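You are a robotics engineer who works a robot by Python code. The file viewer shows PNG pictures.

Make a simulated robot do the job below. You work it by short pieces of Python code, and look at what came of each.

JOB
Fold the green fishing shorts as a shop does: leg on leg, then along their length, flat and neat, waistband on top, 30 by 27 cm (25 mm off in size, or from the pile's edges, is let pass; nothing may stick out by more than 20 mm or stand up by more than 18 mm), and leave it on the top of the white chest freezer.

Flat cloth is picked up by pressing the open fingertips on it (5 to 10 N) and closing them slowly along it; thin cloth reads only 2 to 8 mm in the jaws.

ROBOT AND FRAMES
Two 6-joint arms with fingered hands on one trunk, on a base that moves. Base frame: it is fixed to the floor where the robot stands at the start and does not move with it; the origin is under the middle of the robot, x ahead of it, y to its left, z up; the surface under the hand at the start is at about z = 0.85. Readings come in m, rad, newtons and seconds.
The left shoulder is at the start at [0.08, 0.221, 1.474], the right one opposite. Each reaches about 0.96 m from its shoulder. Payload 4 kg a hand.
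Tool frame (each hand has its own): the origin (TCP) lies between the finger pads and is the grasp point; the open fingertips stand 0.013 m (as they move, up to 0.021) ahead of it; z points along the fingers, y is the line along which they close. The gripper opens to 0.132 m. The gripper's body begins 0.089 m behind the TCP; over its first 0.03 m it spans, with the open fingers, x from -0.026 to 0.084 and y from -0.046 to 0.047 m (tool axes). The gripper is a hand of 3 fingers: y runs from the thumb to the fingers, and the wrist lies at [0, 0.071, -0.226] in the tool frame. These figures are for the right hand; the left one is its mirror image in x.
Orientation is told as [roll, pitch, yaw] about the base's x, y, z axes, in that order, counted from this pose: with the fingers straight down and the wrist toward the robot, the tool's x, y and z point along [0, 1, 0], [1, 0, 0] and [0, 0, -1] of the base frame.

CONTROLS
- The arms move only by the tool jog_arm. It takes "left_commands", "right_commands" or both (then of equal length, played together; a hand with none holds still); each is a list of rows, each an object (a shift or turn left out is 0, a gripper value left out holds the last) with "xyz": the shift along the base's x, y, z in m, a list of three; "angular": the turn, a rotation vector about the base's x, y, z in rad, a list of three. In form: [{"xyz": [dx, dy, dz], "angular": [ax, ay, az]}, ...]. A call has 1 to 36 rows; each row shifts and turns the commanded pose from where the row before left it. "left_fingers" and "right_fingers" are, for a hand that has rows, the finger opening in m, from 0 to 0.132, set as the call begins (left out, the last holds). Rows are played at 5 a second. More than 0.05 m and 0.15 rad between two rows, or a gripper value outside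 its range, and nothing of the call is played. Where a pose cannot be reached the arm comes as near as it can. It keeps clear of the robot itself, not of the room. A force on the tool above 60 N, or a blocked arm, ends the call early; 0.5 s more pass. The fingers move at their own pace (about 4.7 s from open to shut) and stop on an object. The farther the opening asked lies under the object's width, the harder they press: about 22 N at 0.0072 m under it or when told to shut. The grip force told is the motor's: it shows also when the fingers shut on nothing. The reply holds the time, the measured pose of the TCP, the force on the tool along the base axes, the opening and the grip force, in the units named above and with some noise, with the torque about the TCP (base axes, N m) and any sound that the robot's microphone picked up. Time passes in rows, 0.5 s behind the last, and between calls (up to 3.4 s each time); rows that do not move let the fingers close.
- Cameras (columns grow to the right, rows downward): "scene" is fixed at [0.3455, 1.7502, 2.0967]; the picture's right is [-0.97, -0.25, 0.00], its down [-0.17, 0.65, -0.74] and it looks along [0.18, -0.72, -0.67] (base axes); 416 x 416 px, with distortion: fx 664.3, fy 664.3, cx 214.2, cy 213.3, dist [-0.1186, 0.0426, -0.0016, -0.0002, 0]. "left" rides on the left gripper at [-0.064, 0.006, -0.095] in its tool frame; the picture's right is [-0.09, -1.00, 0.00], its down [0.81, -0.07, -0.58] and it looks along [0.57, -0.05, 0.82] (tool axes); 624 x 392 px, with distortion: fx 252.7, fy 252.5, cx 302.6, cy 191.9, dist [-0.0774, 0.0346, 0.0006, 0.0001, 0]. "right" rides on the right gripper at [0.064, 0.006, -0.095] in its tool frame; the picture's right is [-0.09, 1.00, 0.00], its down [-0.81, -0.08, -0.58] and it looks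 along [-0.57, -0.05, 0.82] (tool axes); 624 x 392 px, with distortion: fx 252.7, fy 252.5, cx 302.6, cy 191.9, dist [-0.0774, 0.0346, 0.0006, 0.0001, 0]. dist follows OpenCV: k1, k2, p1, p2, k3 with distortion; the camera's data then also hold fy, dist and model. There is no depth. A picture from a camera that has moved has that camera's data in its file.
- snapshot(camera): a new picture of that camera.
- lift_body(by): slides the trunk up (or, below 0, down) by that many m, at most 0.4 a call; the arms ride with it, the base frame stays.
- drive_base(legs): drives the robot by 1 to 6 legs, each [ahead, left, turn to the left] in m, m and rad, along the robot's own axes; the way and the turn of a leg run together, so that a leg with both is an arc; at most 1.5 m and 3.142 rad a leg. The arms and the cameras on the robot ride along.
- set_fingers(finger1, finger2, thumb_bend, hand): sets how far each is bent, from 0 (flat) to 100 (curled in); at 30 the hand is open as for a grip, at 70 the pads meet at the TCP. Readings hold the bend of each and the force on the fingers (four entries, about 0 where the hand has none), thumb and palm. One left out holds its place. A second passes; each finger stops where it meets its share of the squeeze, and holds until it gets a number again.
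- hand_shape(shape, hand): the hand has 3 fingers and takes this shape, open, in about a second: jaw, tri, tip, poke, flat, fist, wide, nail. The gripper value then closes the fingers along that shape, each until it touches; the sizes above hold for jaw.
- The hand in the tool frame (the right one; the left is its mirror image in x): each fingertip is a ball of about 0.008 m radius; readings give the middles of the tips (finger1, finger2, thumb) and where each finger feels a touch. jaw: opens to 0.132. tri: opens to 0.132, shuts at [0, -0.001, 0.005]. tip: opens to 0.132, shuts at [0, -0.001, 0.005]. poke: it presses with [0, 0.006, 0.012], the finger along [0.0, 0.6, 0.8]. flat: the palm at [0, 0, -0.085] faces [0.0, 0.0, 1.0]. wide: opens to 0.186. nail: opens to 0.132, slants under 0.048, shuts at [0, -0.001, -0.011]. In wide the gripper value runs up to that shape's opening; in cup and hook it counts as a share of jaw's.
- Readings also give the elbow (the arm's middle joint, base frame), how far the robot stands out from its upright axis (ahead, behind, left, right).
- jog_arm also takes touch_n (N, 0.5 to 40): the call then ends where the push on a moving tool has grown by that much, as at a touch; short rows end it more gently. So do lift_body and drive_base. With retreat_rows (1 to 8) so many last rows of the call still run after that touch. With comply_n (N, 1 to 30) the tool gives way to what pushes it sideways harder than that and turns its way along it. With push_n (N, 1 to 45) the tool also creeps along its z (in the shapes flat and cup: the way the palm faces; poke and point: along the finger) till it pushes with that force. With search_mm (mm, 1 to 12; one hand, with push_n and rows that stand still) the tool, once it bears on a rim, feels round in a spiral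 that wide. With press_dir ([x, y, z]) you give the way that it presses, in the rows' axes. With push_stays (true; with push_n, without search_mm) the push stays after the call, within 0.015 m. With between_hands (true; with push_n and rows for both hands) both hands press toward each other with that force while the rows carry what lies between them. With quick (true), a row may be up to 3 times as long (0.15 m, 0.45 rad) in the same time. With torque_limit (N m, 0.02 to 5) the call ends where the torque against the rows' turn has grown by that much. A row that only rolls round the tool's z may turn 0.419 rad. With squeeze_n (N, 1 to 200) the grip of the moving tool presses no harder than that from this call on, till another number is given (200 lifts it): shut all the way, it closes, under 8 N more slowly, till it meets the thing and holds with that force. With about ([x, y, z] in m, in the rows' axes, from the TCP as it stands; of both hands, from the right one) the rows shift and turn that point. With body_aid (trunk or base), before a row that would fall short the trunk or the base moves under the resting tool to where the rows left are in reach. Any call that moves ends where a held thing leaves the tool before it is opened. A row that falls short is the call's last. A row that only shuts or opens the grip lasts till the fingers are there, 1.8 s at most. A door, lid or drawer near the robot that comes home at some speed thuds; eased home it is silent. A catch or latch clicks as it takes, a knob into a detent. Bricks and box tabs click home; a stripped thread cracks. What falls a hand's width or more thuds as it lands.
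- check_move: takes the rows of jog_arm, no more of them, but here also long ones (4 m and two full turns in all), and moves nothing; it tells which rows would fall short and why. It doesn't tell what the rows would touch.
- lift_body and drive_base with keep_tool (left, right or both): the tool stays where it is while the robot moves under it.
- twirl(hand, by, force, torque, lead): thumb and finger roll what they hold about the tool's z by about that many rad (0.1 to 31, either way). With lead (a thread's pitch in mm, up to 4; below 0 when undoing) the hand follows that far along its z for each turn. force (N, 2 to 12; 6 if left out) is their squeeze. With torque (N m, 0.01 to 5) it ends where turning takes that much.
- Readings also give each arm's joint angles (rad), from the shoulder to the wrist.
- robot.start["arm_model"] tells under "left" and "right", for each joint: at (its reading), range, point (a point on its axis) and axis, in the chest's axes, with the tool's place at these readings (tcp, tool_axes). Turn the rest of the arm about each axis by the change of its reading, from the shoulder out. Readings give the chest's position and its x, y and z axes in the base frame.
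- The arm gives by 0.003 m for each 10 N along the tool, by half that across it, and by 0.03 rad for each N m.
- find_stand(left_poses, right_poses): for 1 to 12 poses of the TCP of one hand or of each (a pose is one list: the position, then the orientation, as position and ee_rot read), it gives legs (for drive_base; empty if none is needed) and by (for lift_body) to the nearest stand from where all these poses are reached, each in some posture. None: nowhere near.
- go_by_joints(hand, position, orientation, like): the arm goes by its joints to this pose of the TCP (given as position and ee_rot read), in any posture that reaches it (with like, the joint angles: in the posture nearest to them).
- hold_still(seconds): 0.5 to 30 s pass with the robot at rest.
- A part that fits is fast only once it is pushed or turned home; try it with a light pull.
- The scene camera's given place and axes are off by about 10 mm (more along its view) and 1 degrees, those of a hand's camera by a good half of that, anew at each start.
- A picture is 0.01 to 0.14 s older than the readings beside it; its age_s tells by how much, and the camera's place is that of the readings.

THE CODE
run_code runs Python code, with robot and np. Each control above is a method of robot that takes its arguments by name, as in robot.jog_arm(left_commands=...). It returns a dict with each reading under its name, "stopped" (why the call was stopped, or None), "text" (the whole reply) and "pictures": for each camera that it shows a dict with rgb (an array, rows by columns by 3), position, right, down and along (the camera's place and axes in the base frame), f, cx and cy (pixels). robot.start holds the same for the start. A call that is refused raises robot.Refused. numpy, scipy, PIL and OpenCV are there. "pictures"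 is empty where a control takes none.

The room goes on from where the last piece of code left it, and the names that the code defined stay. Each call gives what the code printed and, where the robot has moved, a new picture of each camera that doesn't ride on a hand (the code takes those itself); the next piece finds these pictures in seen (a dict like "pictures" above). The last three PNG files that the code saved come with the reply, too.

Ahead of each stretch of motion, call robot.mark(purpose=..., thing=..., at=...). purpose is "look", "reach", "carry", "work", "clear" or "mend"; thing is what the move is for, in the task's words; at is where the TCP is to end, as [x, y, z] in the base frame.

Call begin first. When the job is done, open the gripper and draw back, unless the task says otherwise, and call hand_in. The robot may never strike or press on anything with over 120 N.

Request:
begin()

```text
The code runs in /workdir/runs/start0.
time_s: 0.0
left_position: [0.7272, 0.2217, 0.9843]
left_ee_rot: [-0.002, -0.499, 0.002]
left_force: [0.0, 0.0, 0.0]
left_ft_torque: [0.0, 0.0, 0.0]
left_grip_width: 0.132
left_finger_force: 0.1
left_shape: jaw
left_bend: [30.0, 30.0, 30.0]
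left_finger forces: [0.1, 0.1, 0.1, 0.0, 0.0, 0.0]
left_fingertips: [[-0.0122, 0.0736, 0.0046], [0.0122, 0.0737, 0.0048], [-0.0004, -0.0751, 0.0042]]
left_joint angles: [0.0, 0.586, 0.0, 1.222, 0.0, -1.99, 0.0]
left_elbow: [0.319, 0.221, 1.183]
right_position: [0.6663, 0.0084, 0.9831]
right_ee_rot: [0.002, -0.005, 0.002]
right_force: [0.0, 0.0, 0.0]
right_ft_torque: [0.0, 0.0, 0.0]
right_grip_width: 0.132
right_finger_force: 0.0
right_shape: jaw
right_bend: [30.0, 30.0, 30.0]
right_finger forces: [0.0, 0.0, 0.0, 0.1, 0.0, 0.0]
right_fingertips: [[0.0117, 0.0742, 0.0052], [-0.0121, 0.0741, 0.0042], [0.0, -0.0746, 0.0035]]
right_joint angles: [-0.346, 1.084, 0.0, 0.262, 0.234, -1.981, 0.365]
right_elbow: [0.409, -0.103, 1.333]
trunk travel left (down, up): [-0.727, 0.113]
robot x, y, heading: [-0.001, -0.002, -0.004]
stands out: [0.81, 0.29, 0.29, 0.31]
chest position: [0.0255, 0.0013, 1.4761]
chest axes: [[0.9999, 0.0, -0.0173], [0.0, 1.0, -0.0009], [0.0173, 0.0009, 0.9998]]
at 0 s; pictures: scene
```

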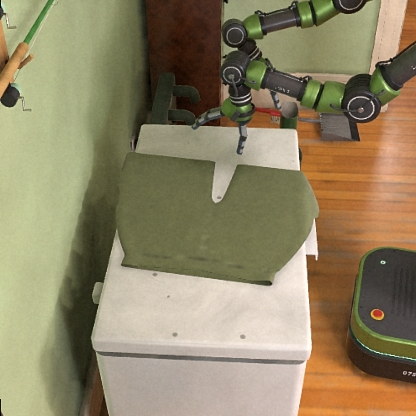

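```python
import numpy as np, cv2
from PIL import Image
print(robot.start.keys())
print(robot.start['arm_model'])
P={}
for c in ['scene','left','right']:
    r=robot.snapshot(camera=c)
    p=r['pictures'][c]; P[c]=p
    print(c,{k:v for k,v in p.items() if k!='rgb'})
    im=Image.fromarray(p['rgb'])
    s=3 if c=='scene' else 2
    im.resize((im.width*s,im.height*s),Image.LANCZOS).save(f'{c}.png')
```

```text
dict_keys(['stopped', 'text', 'time_s', 'left_position', 'left_ee_rot', 'left_force', 'left_ft_torque', 'left_grip_width', 'left_finger_force', 'left_shape', 'left_bend', 'left_finger forces', 'left_fingertips', 'left_joint angles', 'left_elbow', 'right_position', 'right_ee_rot', 'right_force', 'right_ft_torque', 'right_grip_width', 'right_finger_force', 'right_shape', 'right_bend', 'right_finger forces', 'right_fingertips', 'right_joint angles', 'right_elbow', 'trunk travel left (down, up)', 'robot x, y, heading', 'stands out', 'chest position', 'chest axes', 'pictures', 'arm_model'])
{'left': {'at': [0.0, 0.58591, 0.0, 1.22103, 0.00035, -1.9895, 0.00052], 'range': [[-1.8675, 1.8675], [-1.15192, 2.16421], [0.0, 0.0], [0.03491, 2.56563], [-2.86234, 2.86234], [-2.00713, 2.00713], [-3.00197, 3.00197]], 'point': [[0.0527, 0.2194, 0.1031], [0.0545, 0.2195, -0.0005], [0.1183, 0.2196, -0.0932], [0.2985, 0.2198, -0.2878], [0.414, 0.2198, -0.2971], [0.6391, 0.2198, -0.2387], [0.6276, 0.2198, -0.3078]], 'axis': [[-0.0173, -0.0009, 0.9998], [0.0, -1.0, -0.0009], [0.0, 0.0, 0.0], [0.0, -1.0, -0.0009], [-0.968, 0.0002, -0.2509], [0.0, -1.0, -0.0005], [0.1644, -0.0005, 0.9864]], 'slides': [False, False, False, False, False, False, False], 'tcp': [0.6928, 0.2199, -0.469], 'tool_axes': [[-0.0005, 1.0, 0.0006], [0.8613, 0.0001, 0.5081], [0.5081, 0.0008, -0.8613]]}, 'right': {'at':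 [-0.34488, 1.08472, 0.0, 0.26197, 0.23335, -1.98165, 0.36547], 'range': [[-1.8675, 1.8675], [-1.15192, 2.16421], [0.0, 0.0], [0.03491, 2.56563], [-2.86234, 2.86234], [-2.00713, 2.00713], [-3.00197, 3.00197]], 'point': [[0.0527, -0.2222, 0.1027], [0.0545, -0.2221, -0.0009], [0.149, -0.1885, -0.0518], [0.3856, -0.1039, -0.1368], [0.4791, -0.0707, -0.1964], [0.6934, 0.006, -0.2444], [0.6506, 0.0061, -0.2998]], 'axis': [[0.0173, 0.0009, -0.9998], [0.338, -0.9411, 0.005], [0.0, 0.0, 0.0], [0.338, -0.9411, 0.005], [0.9213, 0.3298, -0.2061], [0.2844, -0.9328, -0.2214], [-0.6111, 0.0016, -0.7915]], 'slides': [False, False, False, False, False, False, False], 'tcp': [0.6319, 0.0067, -0.4727], 'tool_axes': [[-0.0016, 1.0, 0.0032], [0.9992, 0.0015, 0.0407], [0.0407, 0.0033, -0.9992]]}}
scene {'position': array([0.3455, 1.7502, 2.0967]), 'right': array([-0.969 , -0.2469,  0.    ]), 'down': array([-0.1658,  0.6507, -0.741 ]), 'along': array([ 0.183 , -0.718 , -0.6715]), 'f': 664.3, 'cx': 214.2, 'cy': 213.3, 'fy': 664.3, 'dist': array([-0.1186,  0.0426, -0.0016, -0.0002,  0.    ]), 'model': 'radial', 'age_s': 0.029}
left {'position': array([0.6863, 0.1581, 1.0723]), 'right': array([-0.8748, -0.0943, -0.4753]), 'down': array([-0.3425,  0.8143,  0.4686]), 'along': array([ 0.3428,  0.5727, -0.7447]), 'f': 252.7, 'cx': 302.6, 'cy': 191.9, 'fy': 252.5, 'dist': array([-0.0774,  0.0346,  0.0006,  0.0001,  0.    ]), 'model': 'radial', 'age_s': 0.033}
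right {'position': array([0.6715, 0.0712, 1.0778]), 'right': array([ 0.9959, -0.0905,  0.0053]), 'down': array([-0.0772, -0.8158,  0.573 ]), 'along': array([-0.0476, -0.5711, -0.8195]), 'f': 252.7, 'cx': 302.6, 'cy': 191.9, 'fy': 252.5, 'dist': array([-0.0774,  0.0346,  0.0006,  0.0001,  0.    ]), 'model': 'radial', 'age_s': 0.033}
at 0 s; pictures: scene.png, left.png, right.png
```

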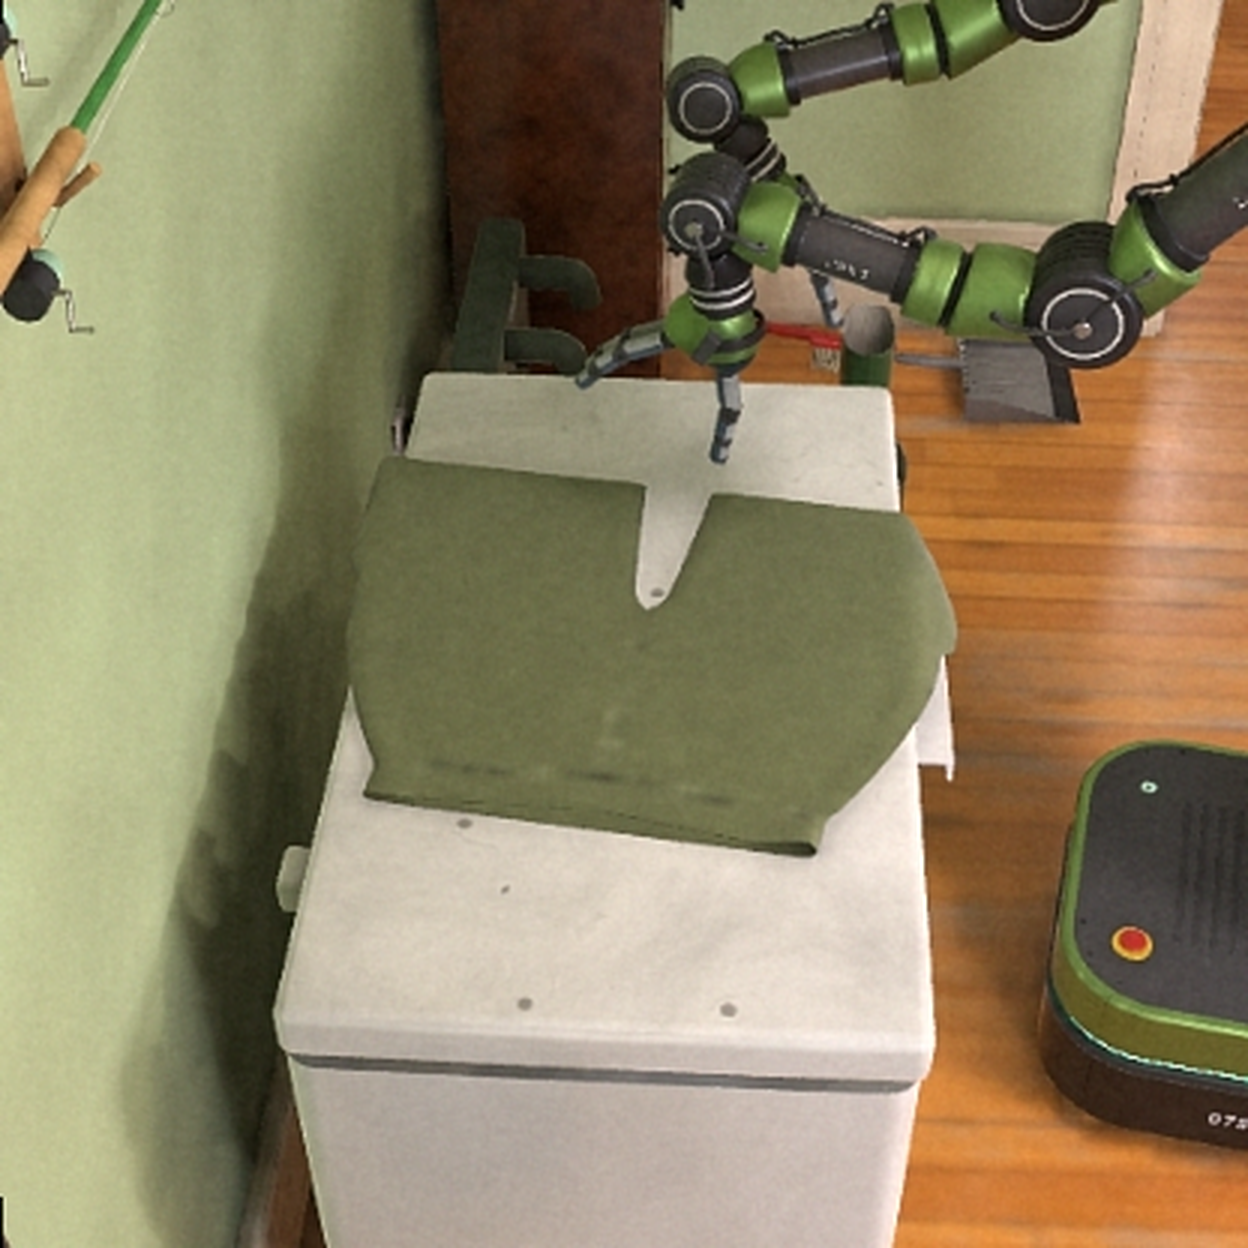

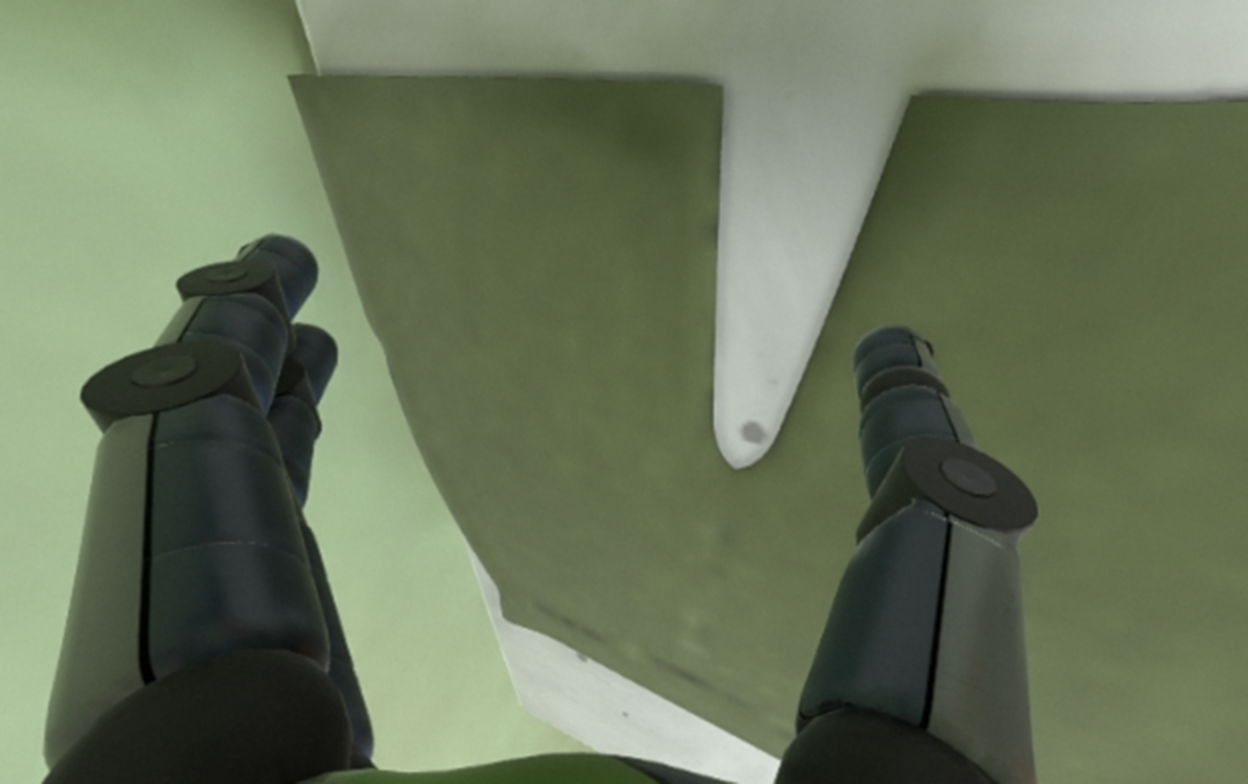

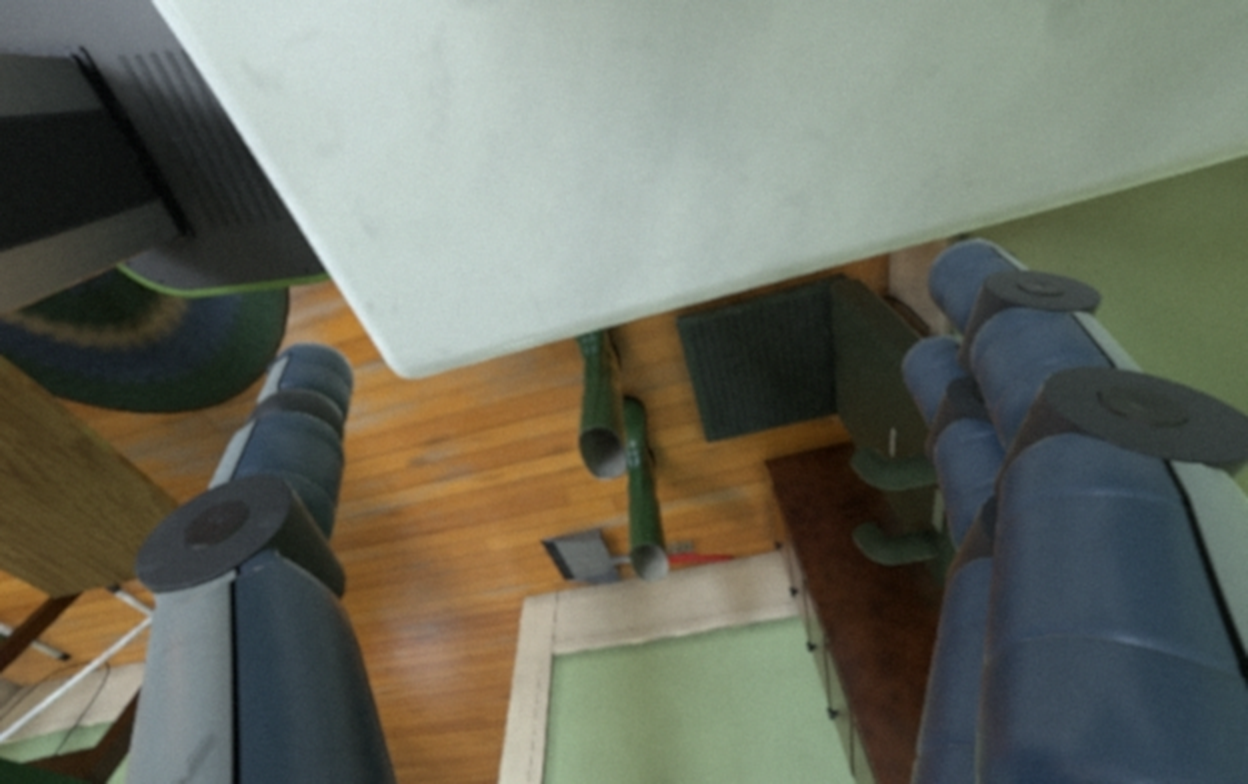

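```python
def proj(p,X):
    X=np.asarray(X,float); d=X-p['position']
    z=d@p['along']; x=(d@p['right'])/z; y=(d@p['down'])/z
    k1,k2,p1,p2,k3=p['dist']; r2=x*x+y*y
    k=1+k1*r2+k2*r2**2+k3*r2**3
    xd=x*k+2*p1*x*y+p2*(r2+2*x*x); yd=y*k+p1*(r2+2*y*y)+2*p2*x*y
    return np.stack([p['f']*xd+p['cx'],p['fy']*yd+p['cy']],-1),z,r2
def ray(p,uv):
    K=np.array([[p['f'],0,p['cx']],[0,p['fy'],p['cy']],[0,0,1]])
    n=cv2.undistortPointsIter(np.array(uv,float).reshape(-1,1,2),K,np.array(p['dist'],float),None,None,(3,100,1e-9)).reshape(-1,2)
    return n[:,:1]*p['right']+n[:,1:]*p['down']+p['along']
def bp(p,uv,z=0.85):
    d=ray(p,uv); t=(z-p['position'][2])/d[:,2]
    return p['position']+d*t[:,None]
from PIL import ImageDraw
def ortho(p,z=0.85,xr=(0.3,1.15),yr=(-0.25,0.95),s=1000,grid=True,name=None):
    # picture: up = +x, left = +y
    xs=np.arange(xr[1],xr[0],-1/s); ys=np.arange(yr[1],yr[0],-1/s)
    Y,X=np.meshgrid(ys,xs)
    W=np.stack([X,Y,np.full_like(X,z)],-1)
    uv,d,r2=proj(p,W)
    uv[(d<=0)|(r2>3.2)]=-10
    im=cv2.remap(p['rgb'],uv[...,0].astype('f4'),uv[...,1].astype('f4'),cv2.INTER_CUBIC)
    I=Image.fromarray(im)
    if grid:
        D=ImageDraw.Draw(I,'RGBA')
        for x in np.arange(np.ceil(xr[0]*20)/20,xr[1],0.05):
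            v=(xr[1]-x)*s; D.line([(0,v),(I.width,v)],fill=(255,0,0,60)); D.text((2,v),f'{x:.2f}',fill=(255,255,0,255))
        for y in np.arange(np.ceil(yr[0]*20)/20,yr[1],0.05):
            u=(yr[1]-y)*s; D.line([(u,0),(u,I.height)],fill=(255,0,0,60)); D.text((u,2),f'{y:.2f}',fill=(255,255,0,255))
    if name: I.save(name)
    return I
ortho(P['scene'],name='o_scene.png'); ortho(P['left'],name='o_left.png'); ortho(P['right'],name='o_right.png')
```

```text
at 0 s; pictures: o_scene.png, o_left.png, o_right.png
```

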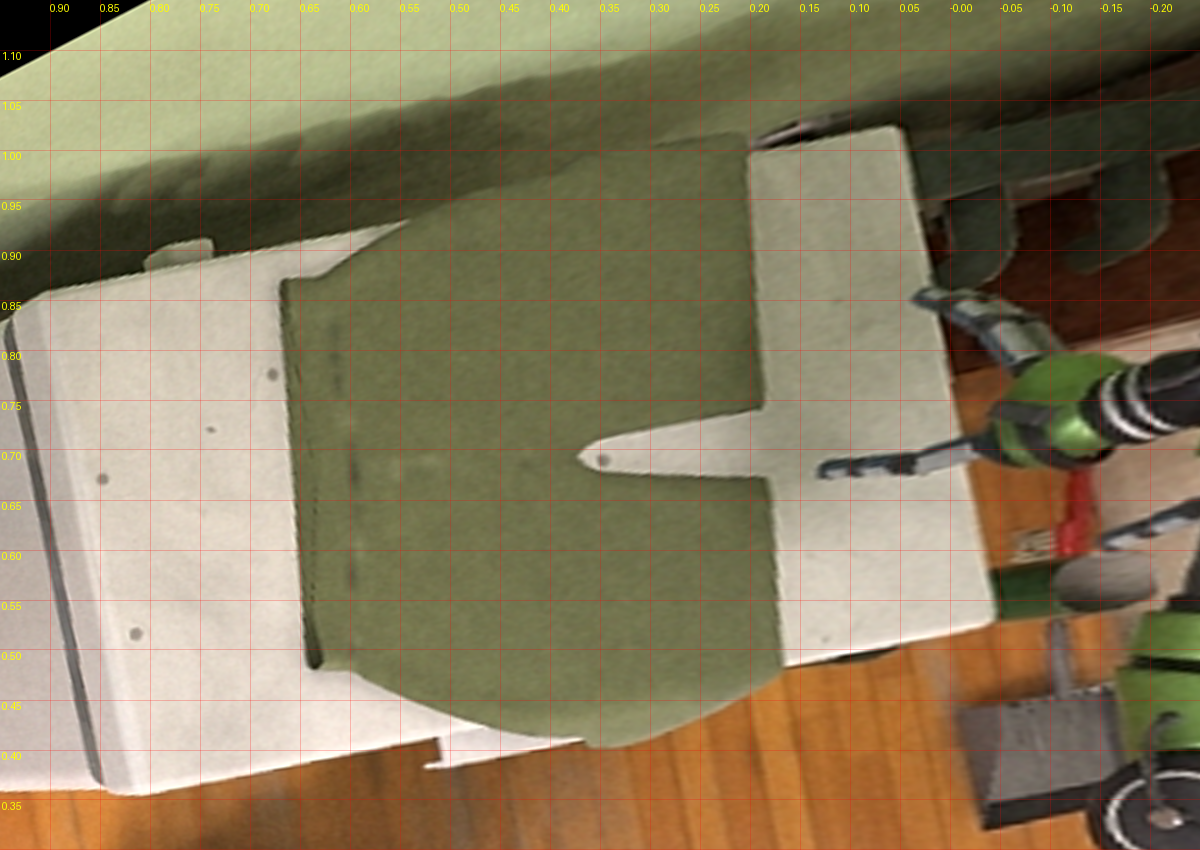

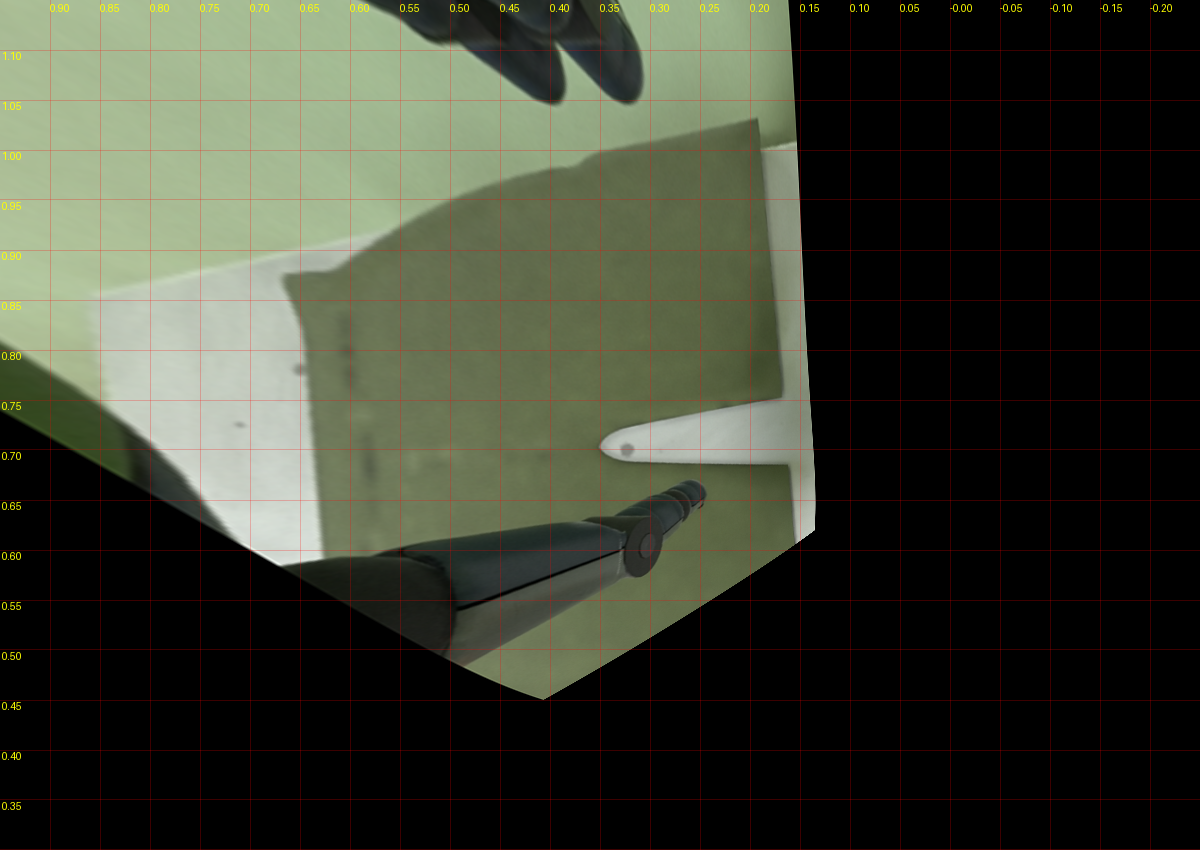

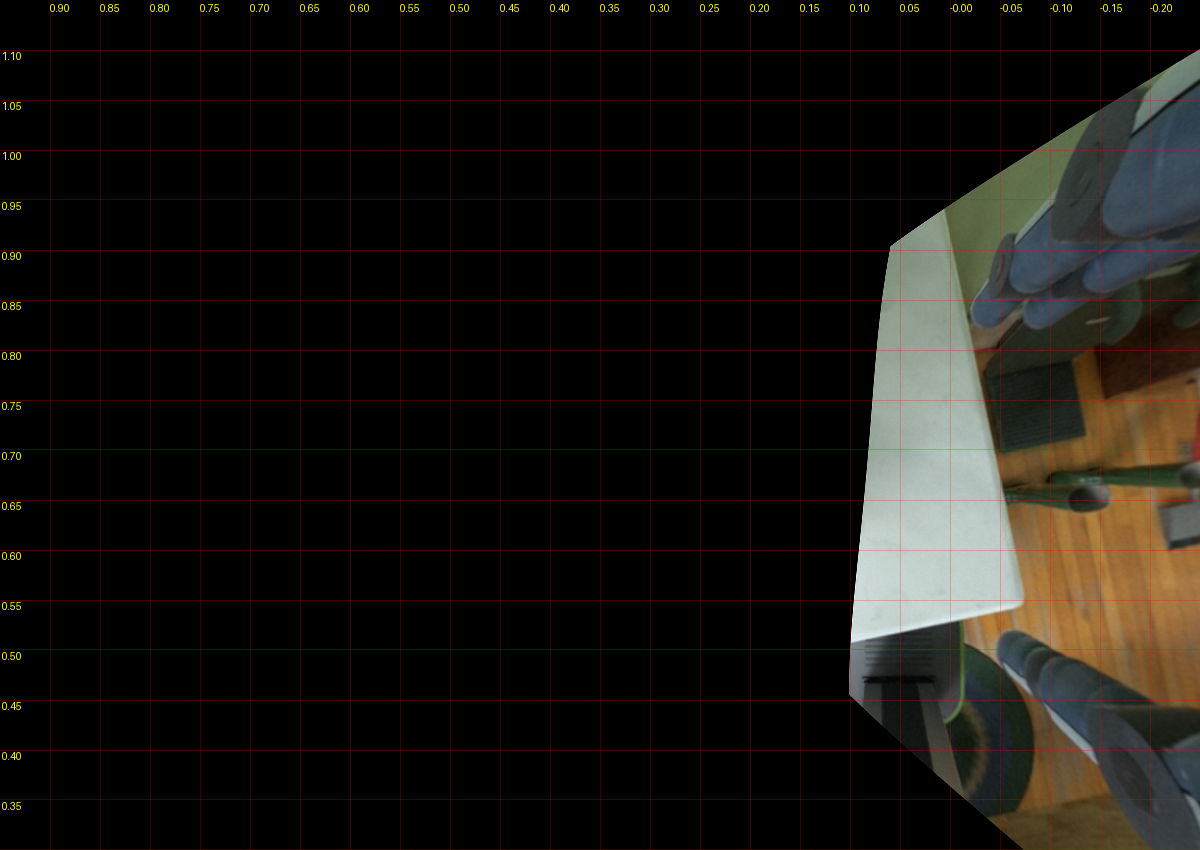

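```python
def snap(c,n=4):
    ims=[]
    for i in range(n):
        p=robot.snapshot(camera=c)['pictures'][c]; ims.append(p['rgb'].astype(float))
    p=dict(p); p['rgb']=np.clip(np.mean(ims,0),0,255).round().astype('u1'); return p
def crop(p,box,s,name=None,ticks=10,gain=1.0,pts=None):
    im=np.clip(p['rgb'].astype(float)*gain,0,255).astype('u1')
    I=Image.fromarray(im).crop(box); I=I.resize((I.width*s,I.height*s),Image.BICUBIC)
    D=ImageDraw.Draw(I,'RGBA')
    if ticks:
        for u in range(-(-box[0]//ticks)*ticks,box[2],ticks):
            x=(u-box[0]+.5)*s; D.line([(x,0),(x,8)],fill=(255,255,0)); D.text((x+2,8),str(u),fill=(255,255,0))
        for v in range(-(-box[1]//ticks)*ticks,box[3],ticks):
            y=(v-box[1]+.5)*s; D.line([(0,y),(8,y)],fill=(255,255,0)); D.text((10,y-4),str(v),fill=(255,255,0))
    if pts is not None:
        for u,v in pts:
            x=(u-box[0]+.5)*s;y=(v-box[1]+.5)*s; D.ellipse([x-3,y-3,x+3,y+3],outline=(255,0,0))
    if name: I.save(name)
    return I
from scipy.spatial.transform import Rotation as Rot
R0=np.array([[0,1,0],[1,0,0],[0,0,-1.]]).T
def Rof(rpy): return Rot.from_euler('xyz',rpy).as_matrix()@R0
S0={c:snap(c,6) for c in ['scene','left','right']}
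st=robot.start
tips={h:np.array(st[h+'_position'])+np.array(st[h+'_fingertips'])@Rof(st[h+'_ee_rot']).T for h in ['left','right']}
print(tips)
crop(S0['scene'],(100,80,330,300),6,'a.png',pts=proj(S0['scene'],np.vstack([tips['left'],tips['right']]))[0])
crop(S0['left'],(0,0,624,392),2,'b.png',ticks=20,gain=1.4,pts=proj(S0['left'],tips['left'])[0])
crop(S0['right'],(0,0,624,392),2,'c.png',ticks=20,pts=proj(S0['right'],tips['right'])[0])
print(proj(S0['scene'],np.vstack([tips['left'],tips['right']]))[0])
print(robot.snapshot(camera='scene')['text'])
```

```text
{'left': array([[0.79403925, 0.20962448, 1.01550346],
       [0.79419732, 0.23402439, 1.01533286],
       [0.66326804, 0.22116374, 0.94467392]]), 'right': array([[ 0.74050139,  0.0202588 ,  0.97829447],
       [ 0.74044423, -0.00354331,  0.97924636],
       [ 0.59171857,  0.00825784,  0.97922705]])}
[[195.4038587  117.81412038]
 [193.06902473 122.5083831 ]
 [238.13544581 146.57617673]
 [228.4210895   97.06126674]
 [230.19128696  92.85958996]
 [276.12618175 101.28037637]]
taken
at 0 s; pictures: a.png, b.png, c.png
```

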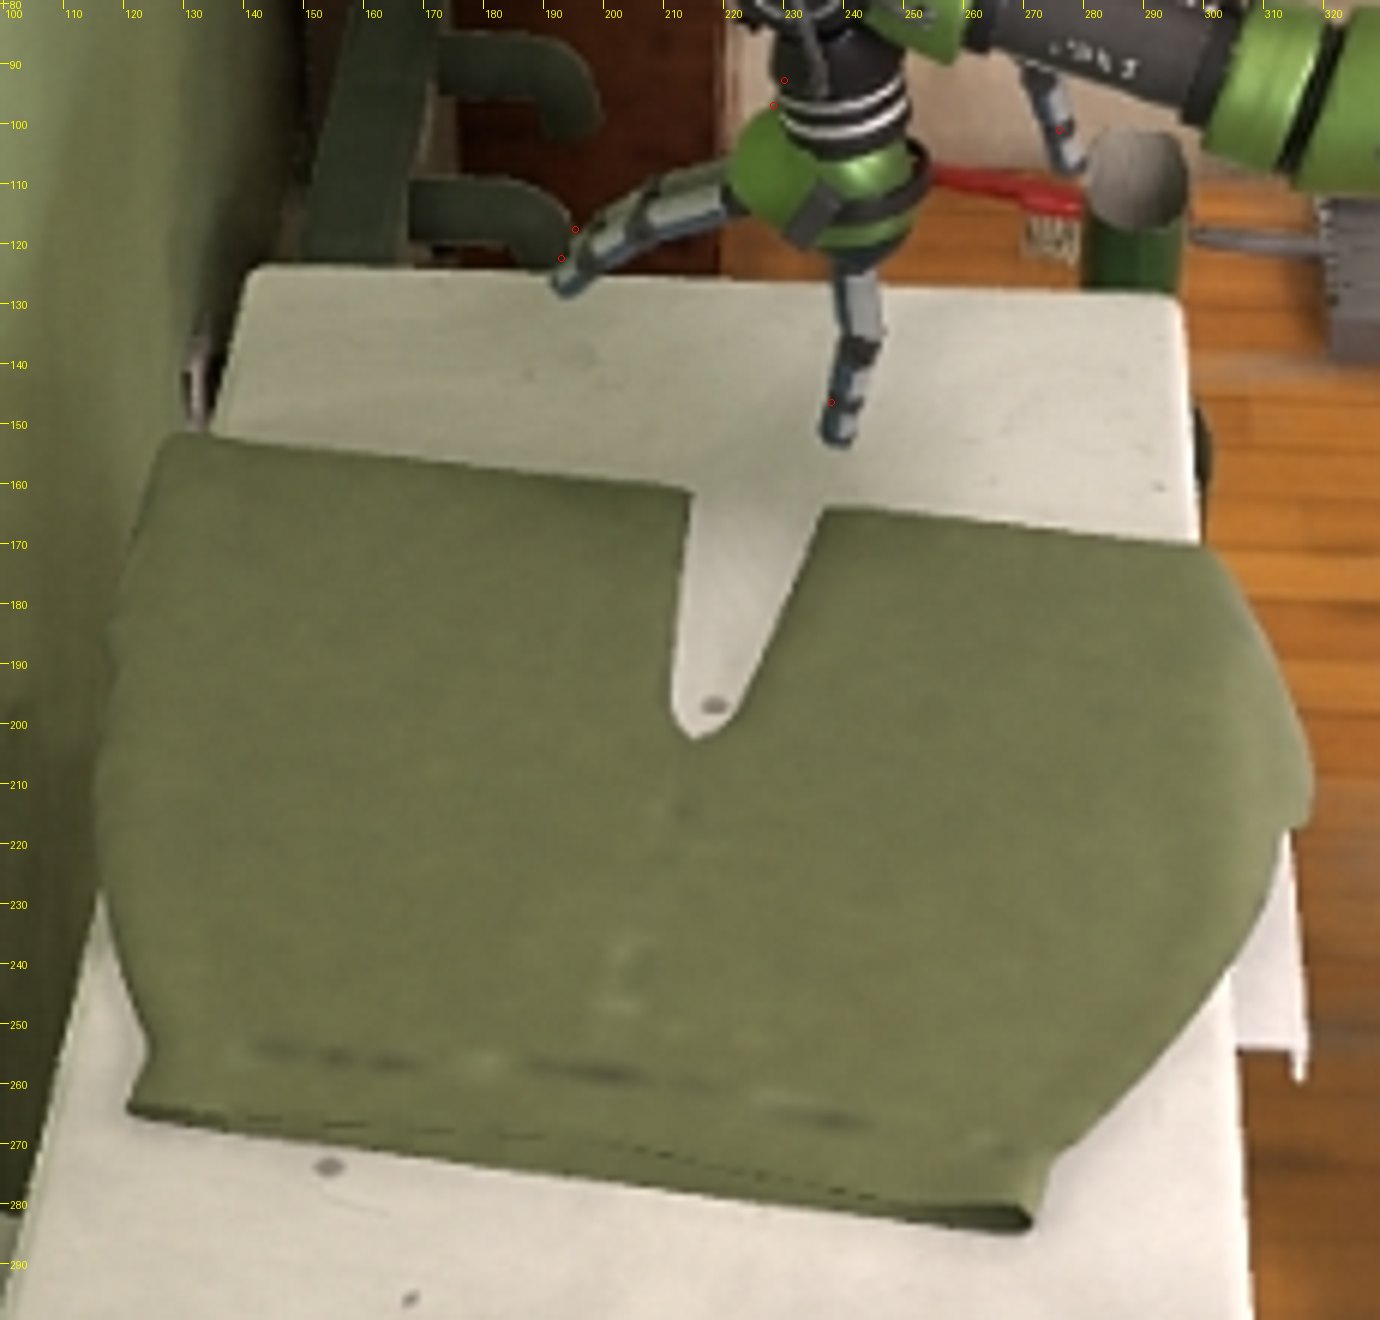

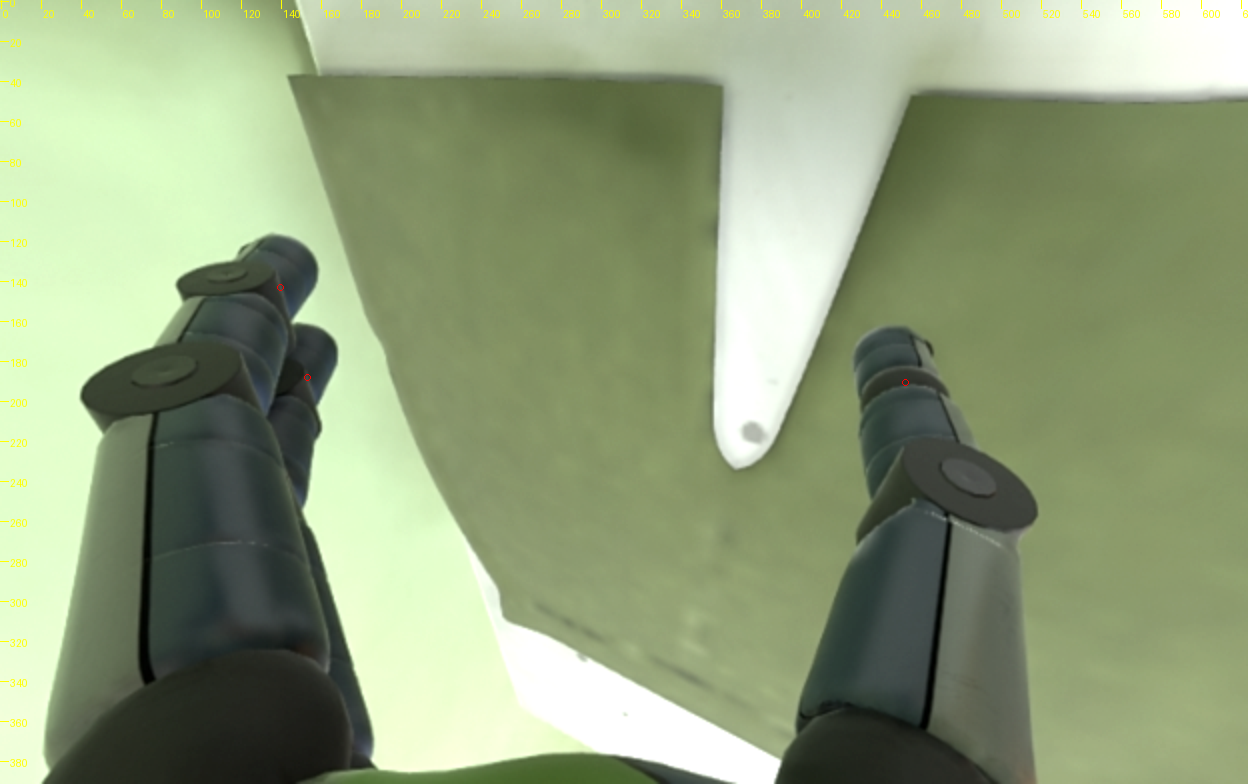

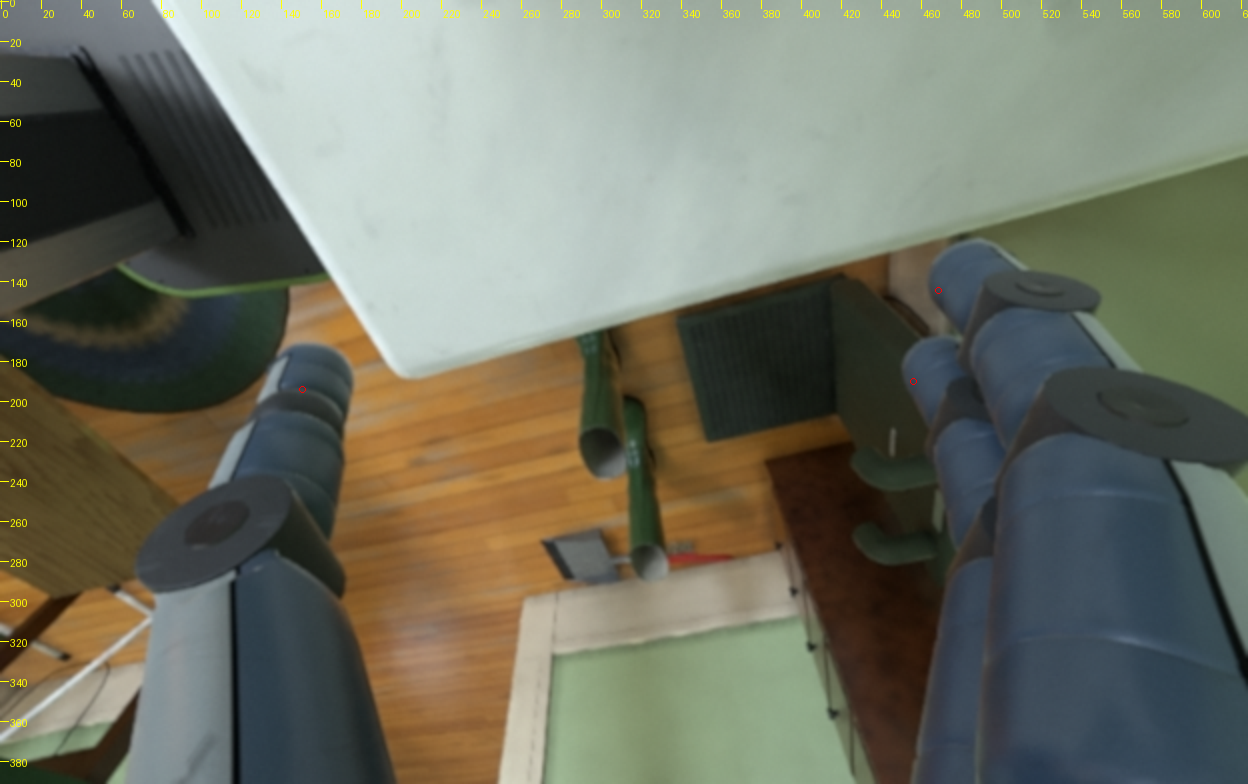

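```python
from scipy.optimize import least_squares
def adj(p,e):
    # e: rotation (cam axes) , translation (cam axes)
    M=np.stack([p['right'],p['down'],p['along']],1)
    U,_,Vt=np.linalg.svd(M); M=U@Vt
    M2=M@Rot.from_rotvec(e[:3]).as_matrix()
    q=dict(p); q['position']=p['position']+M@e[3:]; q['right'],q['down'],q['along']=M2.T
    return q
known=[('scene',tips['left'][1],(193.8,126.5),.7),('scene',tips['left'][2],(239.2,151.6),.7),('scene',tips['right'][2],(278.8,106.0),.7),
 ('left',tips['left'][0],(138.5,135.5),3),('left',tips['left'][1],(152.5,177.5),3),('left',tips['left'][2],(445,180.5),3),
 ('right',tips['right'][0],(486,140.5),3),('right',tips['right'][1],(469,186),3),('right',tips['right'][2],(155,191.5),3)]
feat={'A':(0,{'scene':(218.5,197.0),'left':(375.8,215.6)}),
'B':(0,{'scene':(154.3,273.8),'left':(290.7,328)}),
'C':(0,{'scene':(167.8,296),'left':(312.3,356.8)}),
'crotch':(None,{'scene':(215.3,202.7),'left':(368.5,234)}),
'fih':(None,{'scene':(214.9,161.3),'left':(361,42.5)}),
'nih':(None,{'scene':(237,164),'left':(455.5,47.5)}),
'foh':(None,{'scene':(127.5,151.5),'left':(144,37.5)}),
'fw':(None,{'scene':(120.7,264),'left':(251.5,309)}),
'cornerNR':(None,{'scene':(296,129),'right':(201,188)}),
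'mark':(0,{'scene':(292.7,160.5),'right':(128,37)}),
'boot':(None,{'scene':(289,109),'right':(300.5,227)}),
}
names=list(feat); ci={'scene':0,'left':1,'right':2}
def res(v):
    C={c:adj(S0[c],v[6*i:6*i+6]) for c,i in ci.items()}; zt=v[18]; X=v[19:].reshape(-1,3)
    r=[v[:3]/0.012,v[3:6]/np.array([.008,.008,.015]),v[6:9]/.007,v[9:12]/.004,v[12:15]/.007,v[15:18]/.004,[(zt-.85)/.01]]
    for c,W,uv,s in known: r.append((proj(C[c],W)[0]-uv)/s)
    for n,x in zip(names,X):
        on,obs=feat[n]
        for c,uv in obs.items(): r.append((proj(C[c],x)[0]-uv)/(0.5 if c=='scene' else 1.2))
        if on is not None: r.append([(x[2]-zt)/.0005])
    return np.concatenate(r)
X0=np.array([bp(S0['scene'],feat[n][1]['scene'],0.85 if n!='boot' else .4)[0] for n in names])
sol=least_squares(res,np.r_[np.zeros(18),.85,X0.ravel()],loss='soft_l1')
v=sol.x; E={c:v[6*i:6*i+6] for c,i in ci.items()}
np.set_printoptions(precision=4,suppress=True,linewidth=150)
print(E,v[18]); 
for n,x in zip(names,v[19:].reshape(-1,3)): print(n,x)
print(np.round(res(v),1))
ortho(adj(S0['scene'],E['scene']),z=v[18],name='a.png'); ortho(adj(S0['left'],E['left']),z=v[18],name='b.png')
crop(S0['scene'],(0,0,416,416),3,'c.png',ticks=20,gain=1.3)
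```

```text
{'scene': array([ 0.0048, -0.0043, -0.017 ,  0.008 , -0.0041,  0.0101]), 'left': array([ 0.0012,  0.0015, -0.0001,  0.0018,  0.0044, -0.0021]), 'right': array([-0.01  , -0.0157,  0.0004, -0.0032,  0.0004,  0.0014])} 0.847549816522696
A [0.697  0.3271 0.8477]
B [0.7777 0.6601 0.8475]
C [0.7214 0.7219 0.8476]
crotch [0.6984 0.3543 0.8504]
fih [0.7492 0.1706 0.8527]
nih [0.6815 0.1647 0.8524]
foh [1.0259 0.1948 0.8522]
fw [0.8683 0.6595 0.8568]
cornerNR [ 0.5395 -0.074   0.8506]
mark [0.5254 0.0732 0.8474]
boot [ 0.6117 -0.4053  0.7064]
[ 0.4 -0.4 -1.4  1.  -0.5  0.7  0.2  0.2 -0.   0.5  1.1 -0.5 -1.4 -2.2  0.1 -0.8  0.1  0.4 -0.2  1.1 -0.2  0.4 -0.5 -0.3  0.5  0.  -0.2 -0.3  0.8
  0.4  0.7 -0.7 -0.2  0.2  0.3  1.8 -0.2 -0.3  1.1  0.4 -0.6  0.4 -0.1 -0.1  0.1  0.1 -0.  -0.1  0.   0.2 -0.1  0.   0.3  0.1 -0.3 -0.1  0.2  0.1
 -0.2 -0.  -0.1 -0.   0.1  0.  -0.1 -0.3  0.3  0.   0.2  0.2 -0.6 -0.1  0.2 -0.2  0.1 -0.2 -0.5 -8.2 -0.5 -0.1 -0.4 -0.4  0.8 -0.4 33.6]
at 0 s; pictures: a.png, b.png, c.png
```

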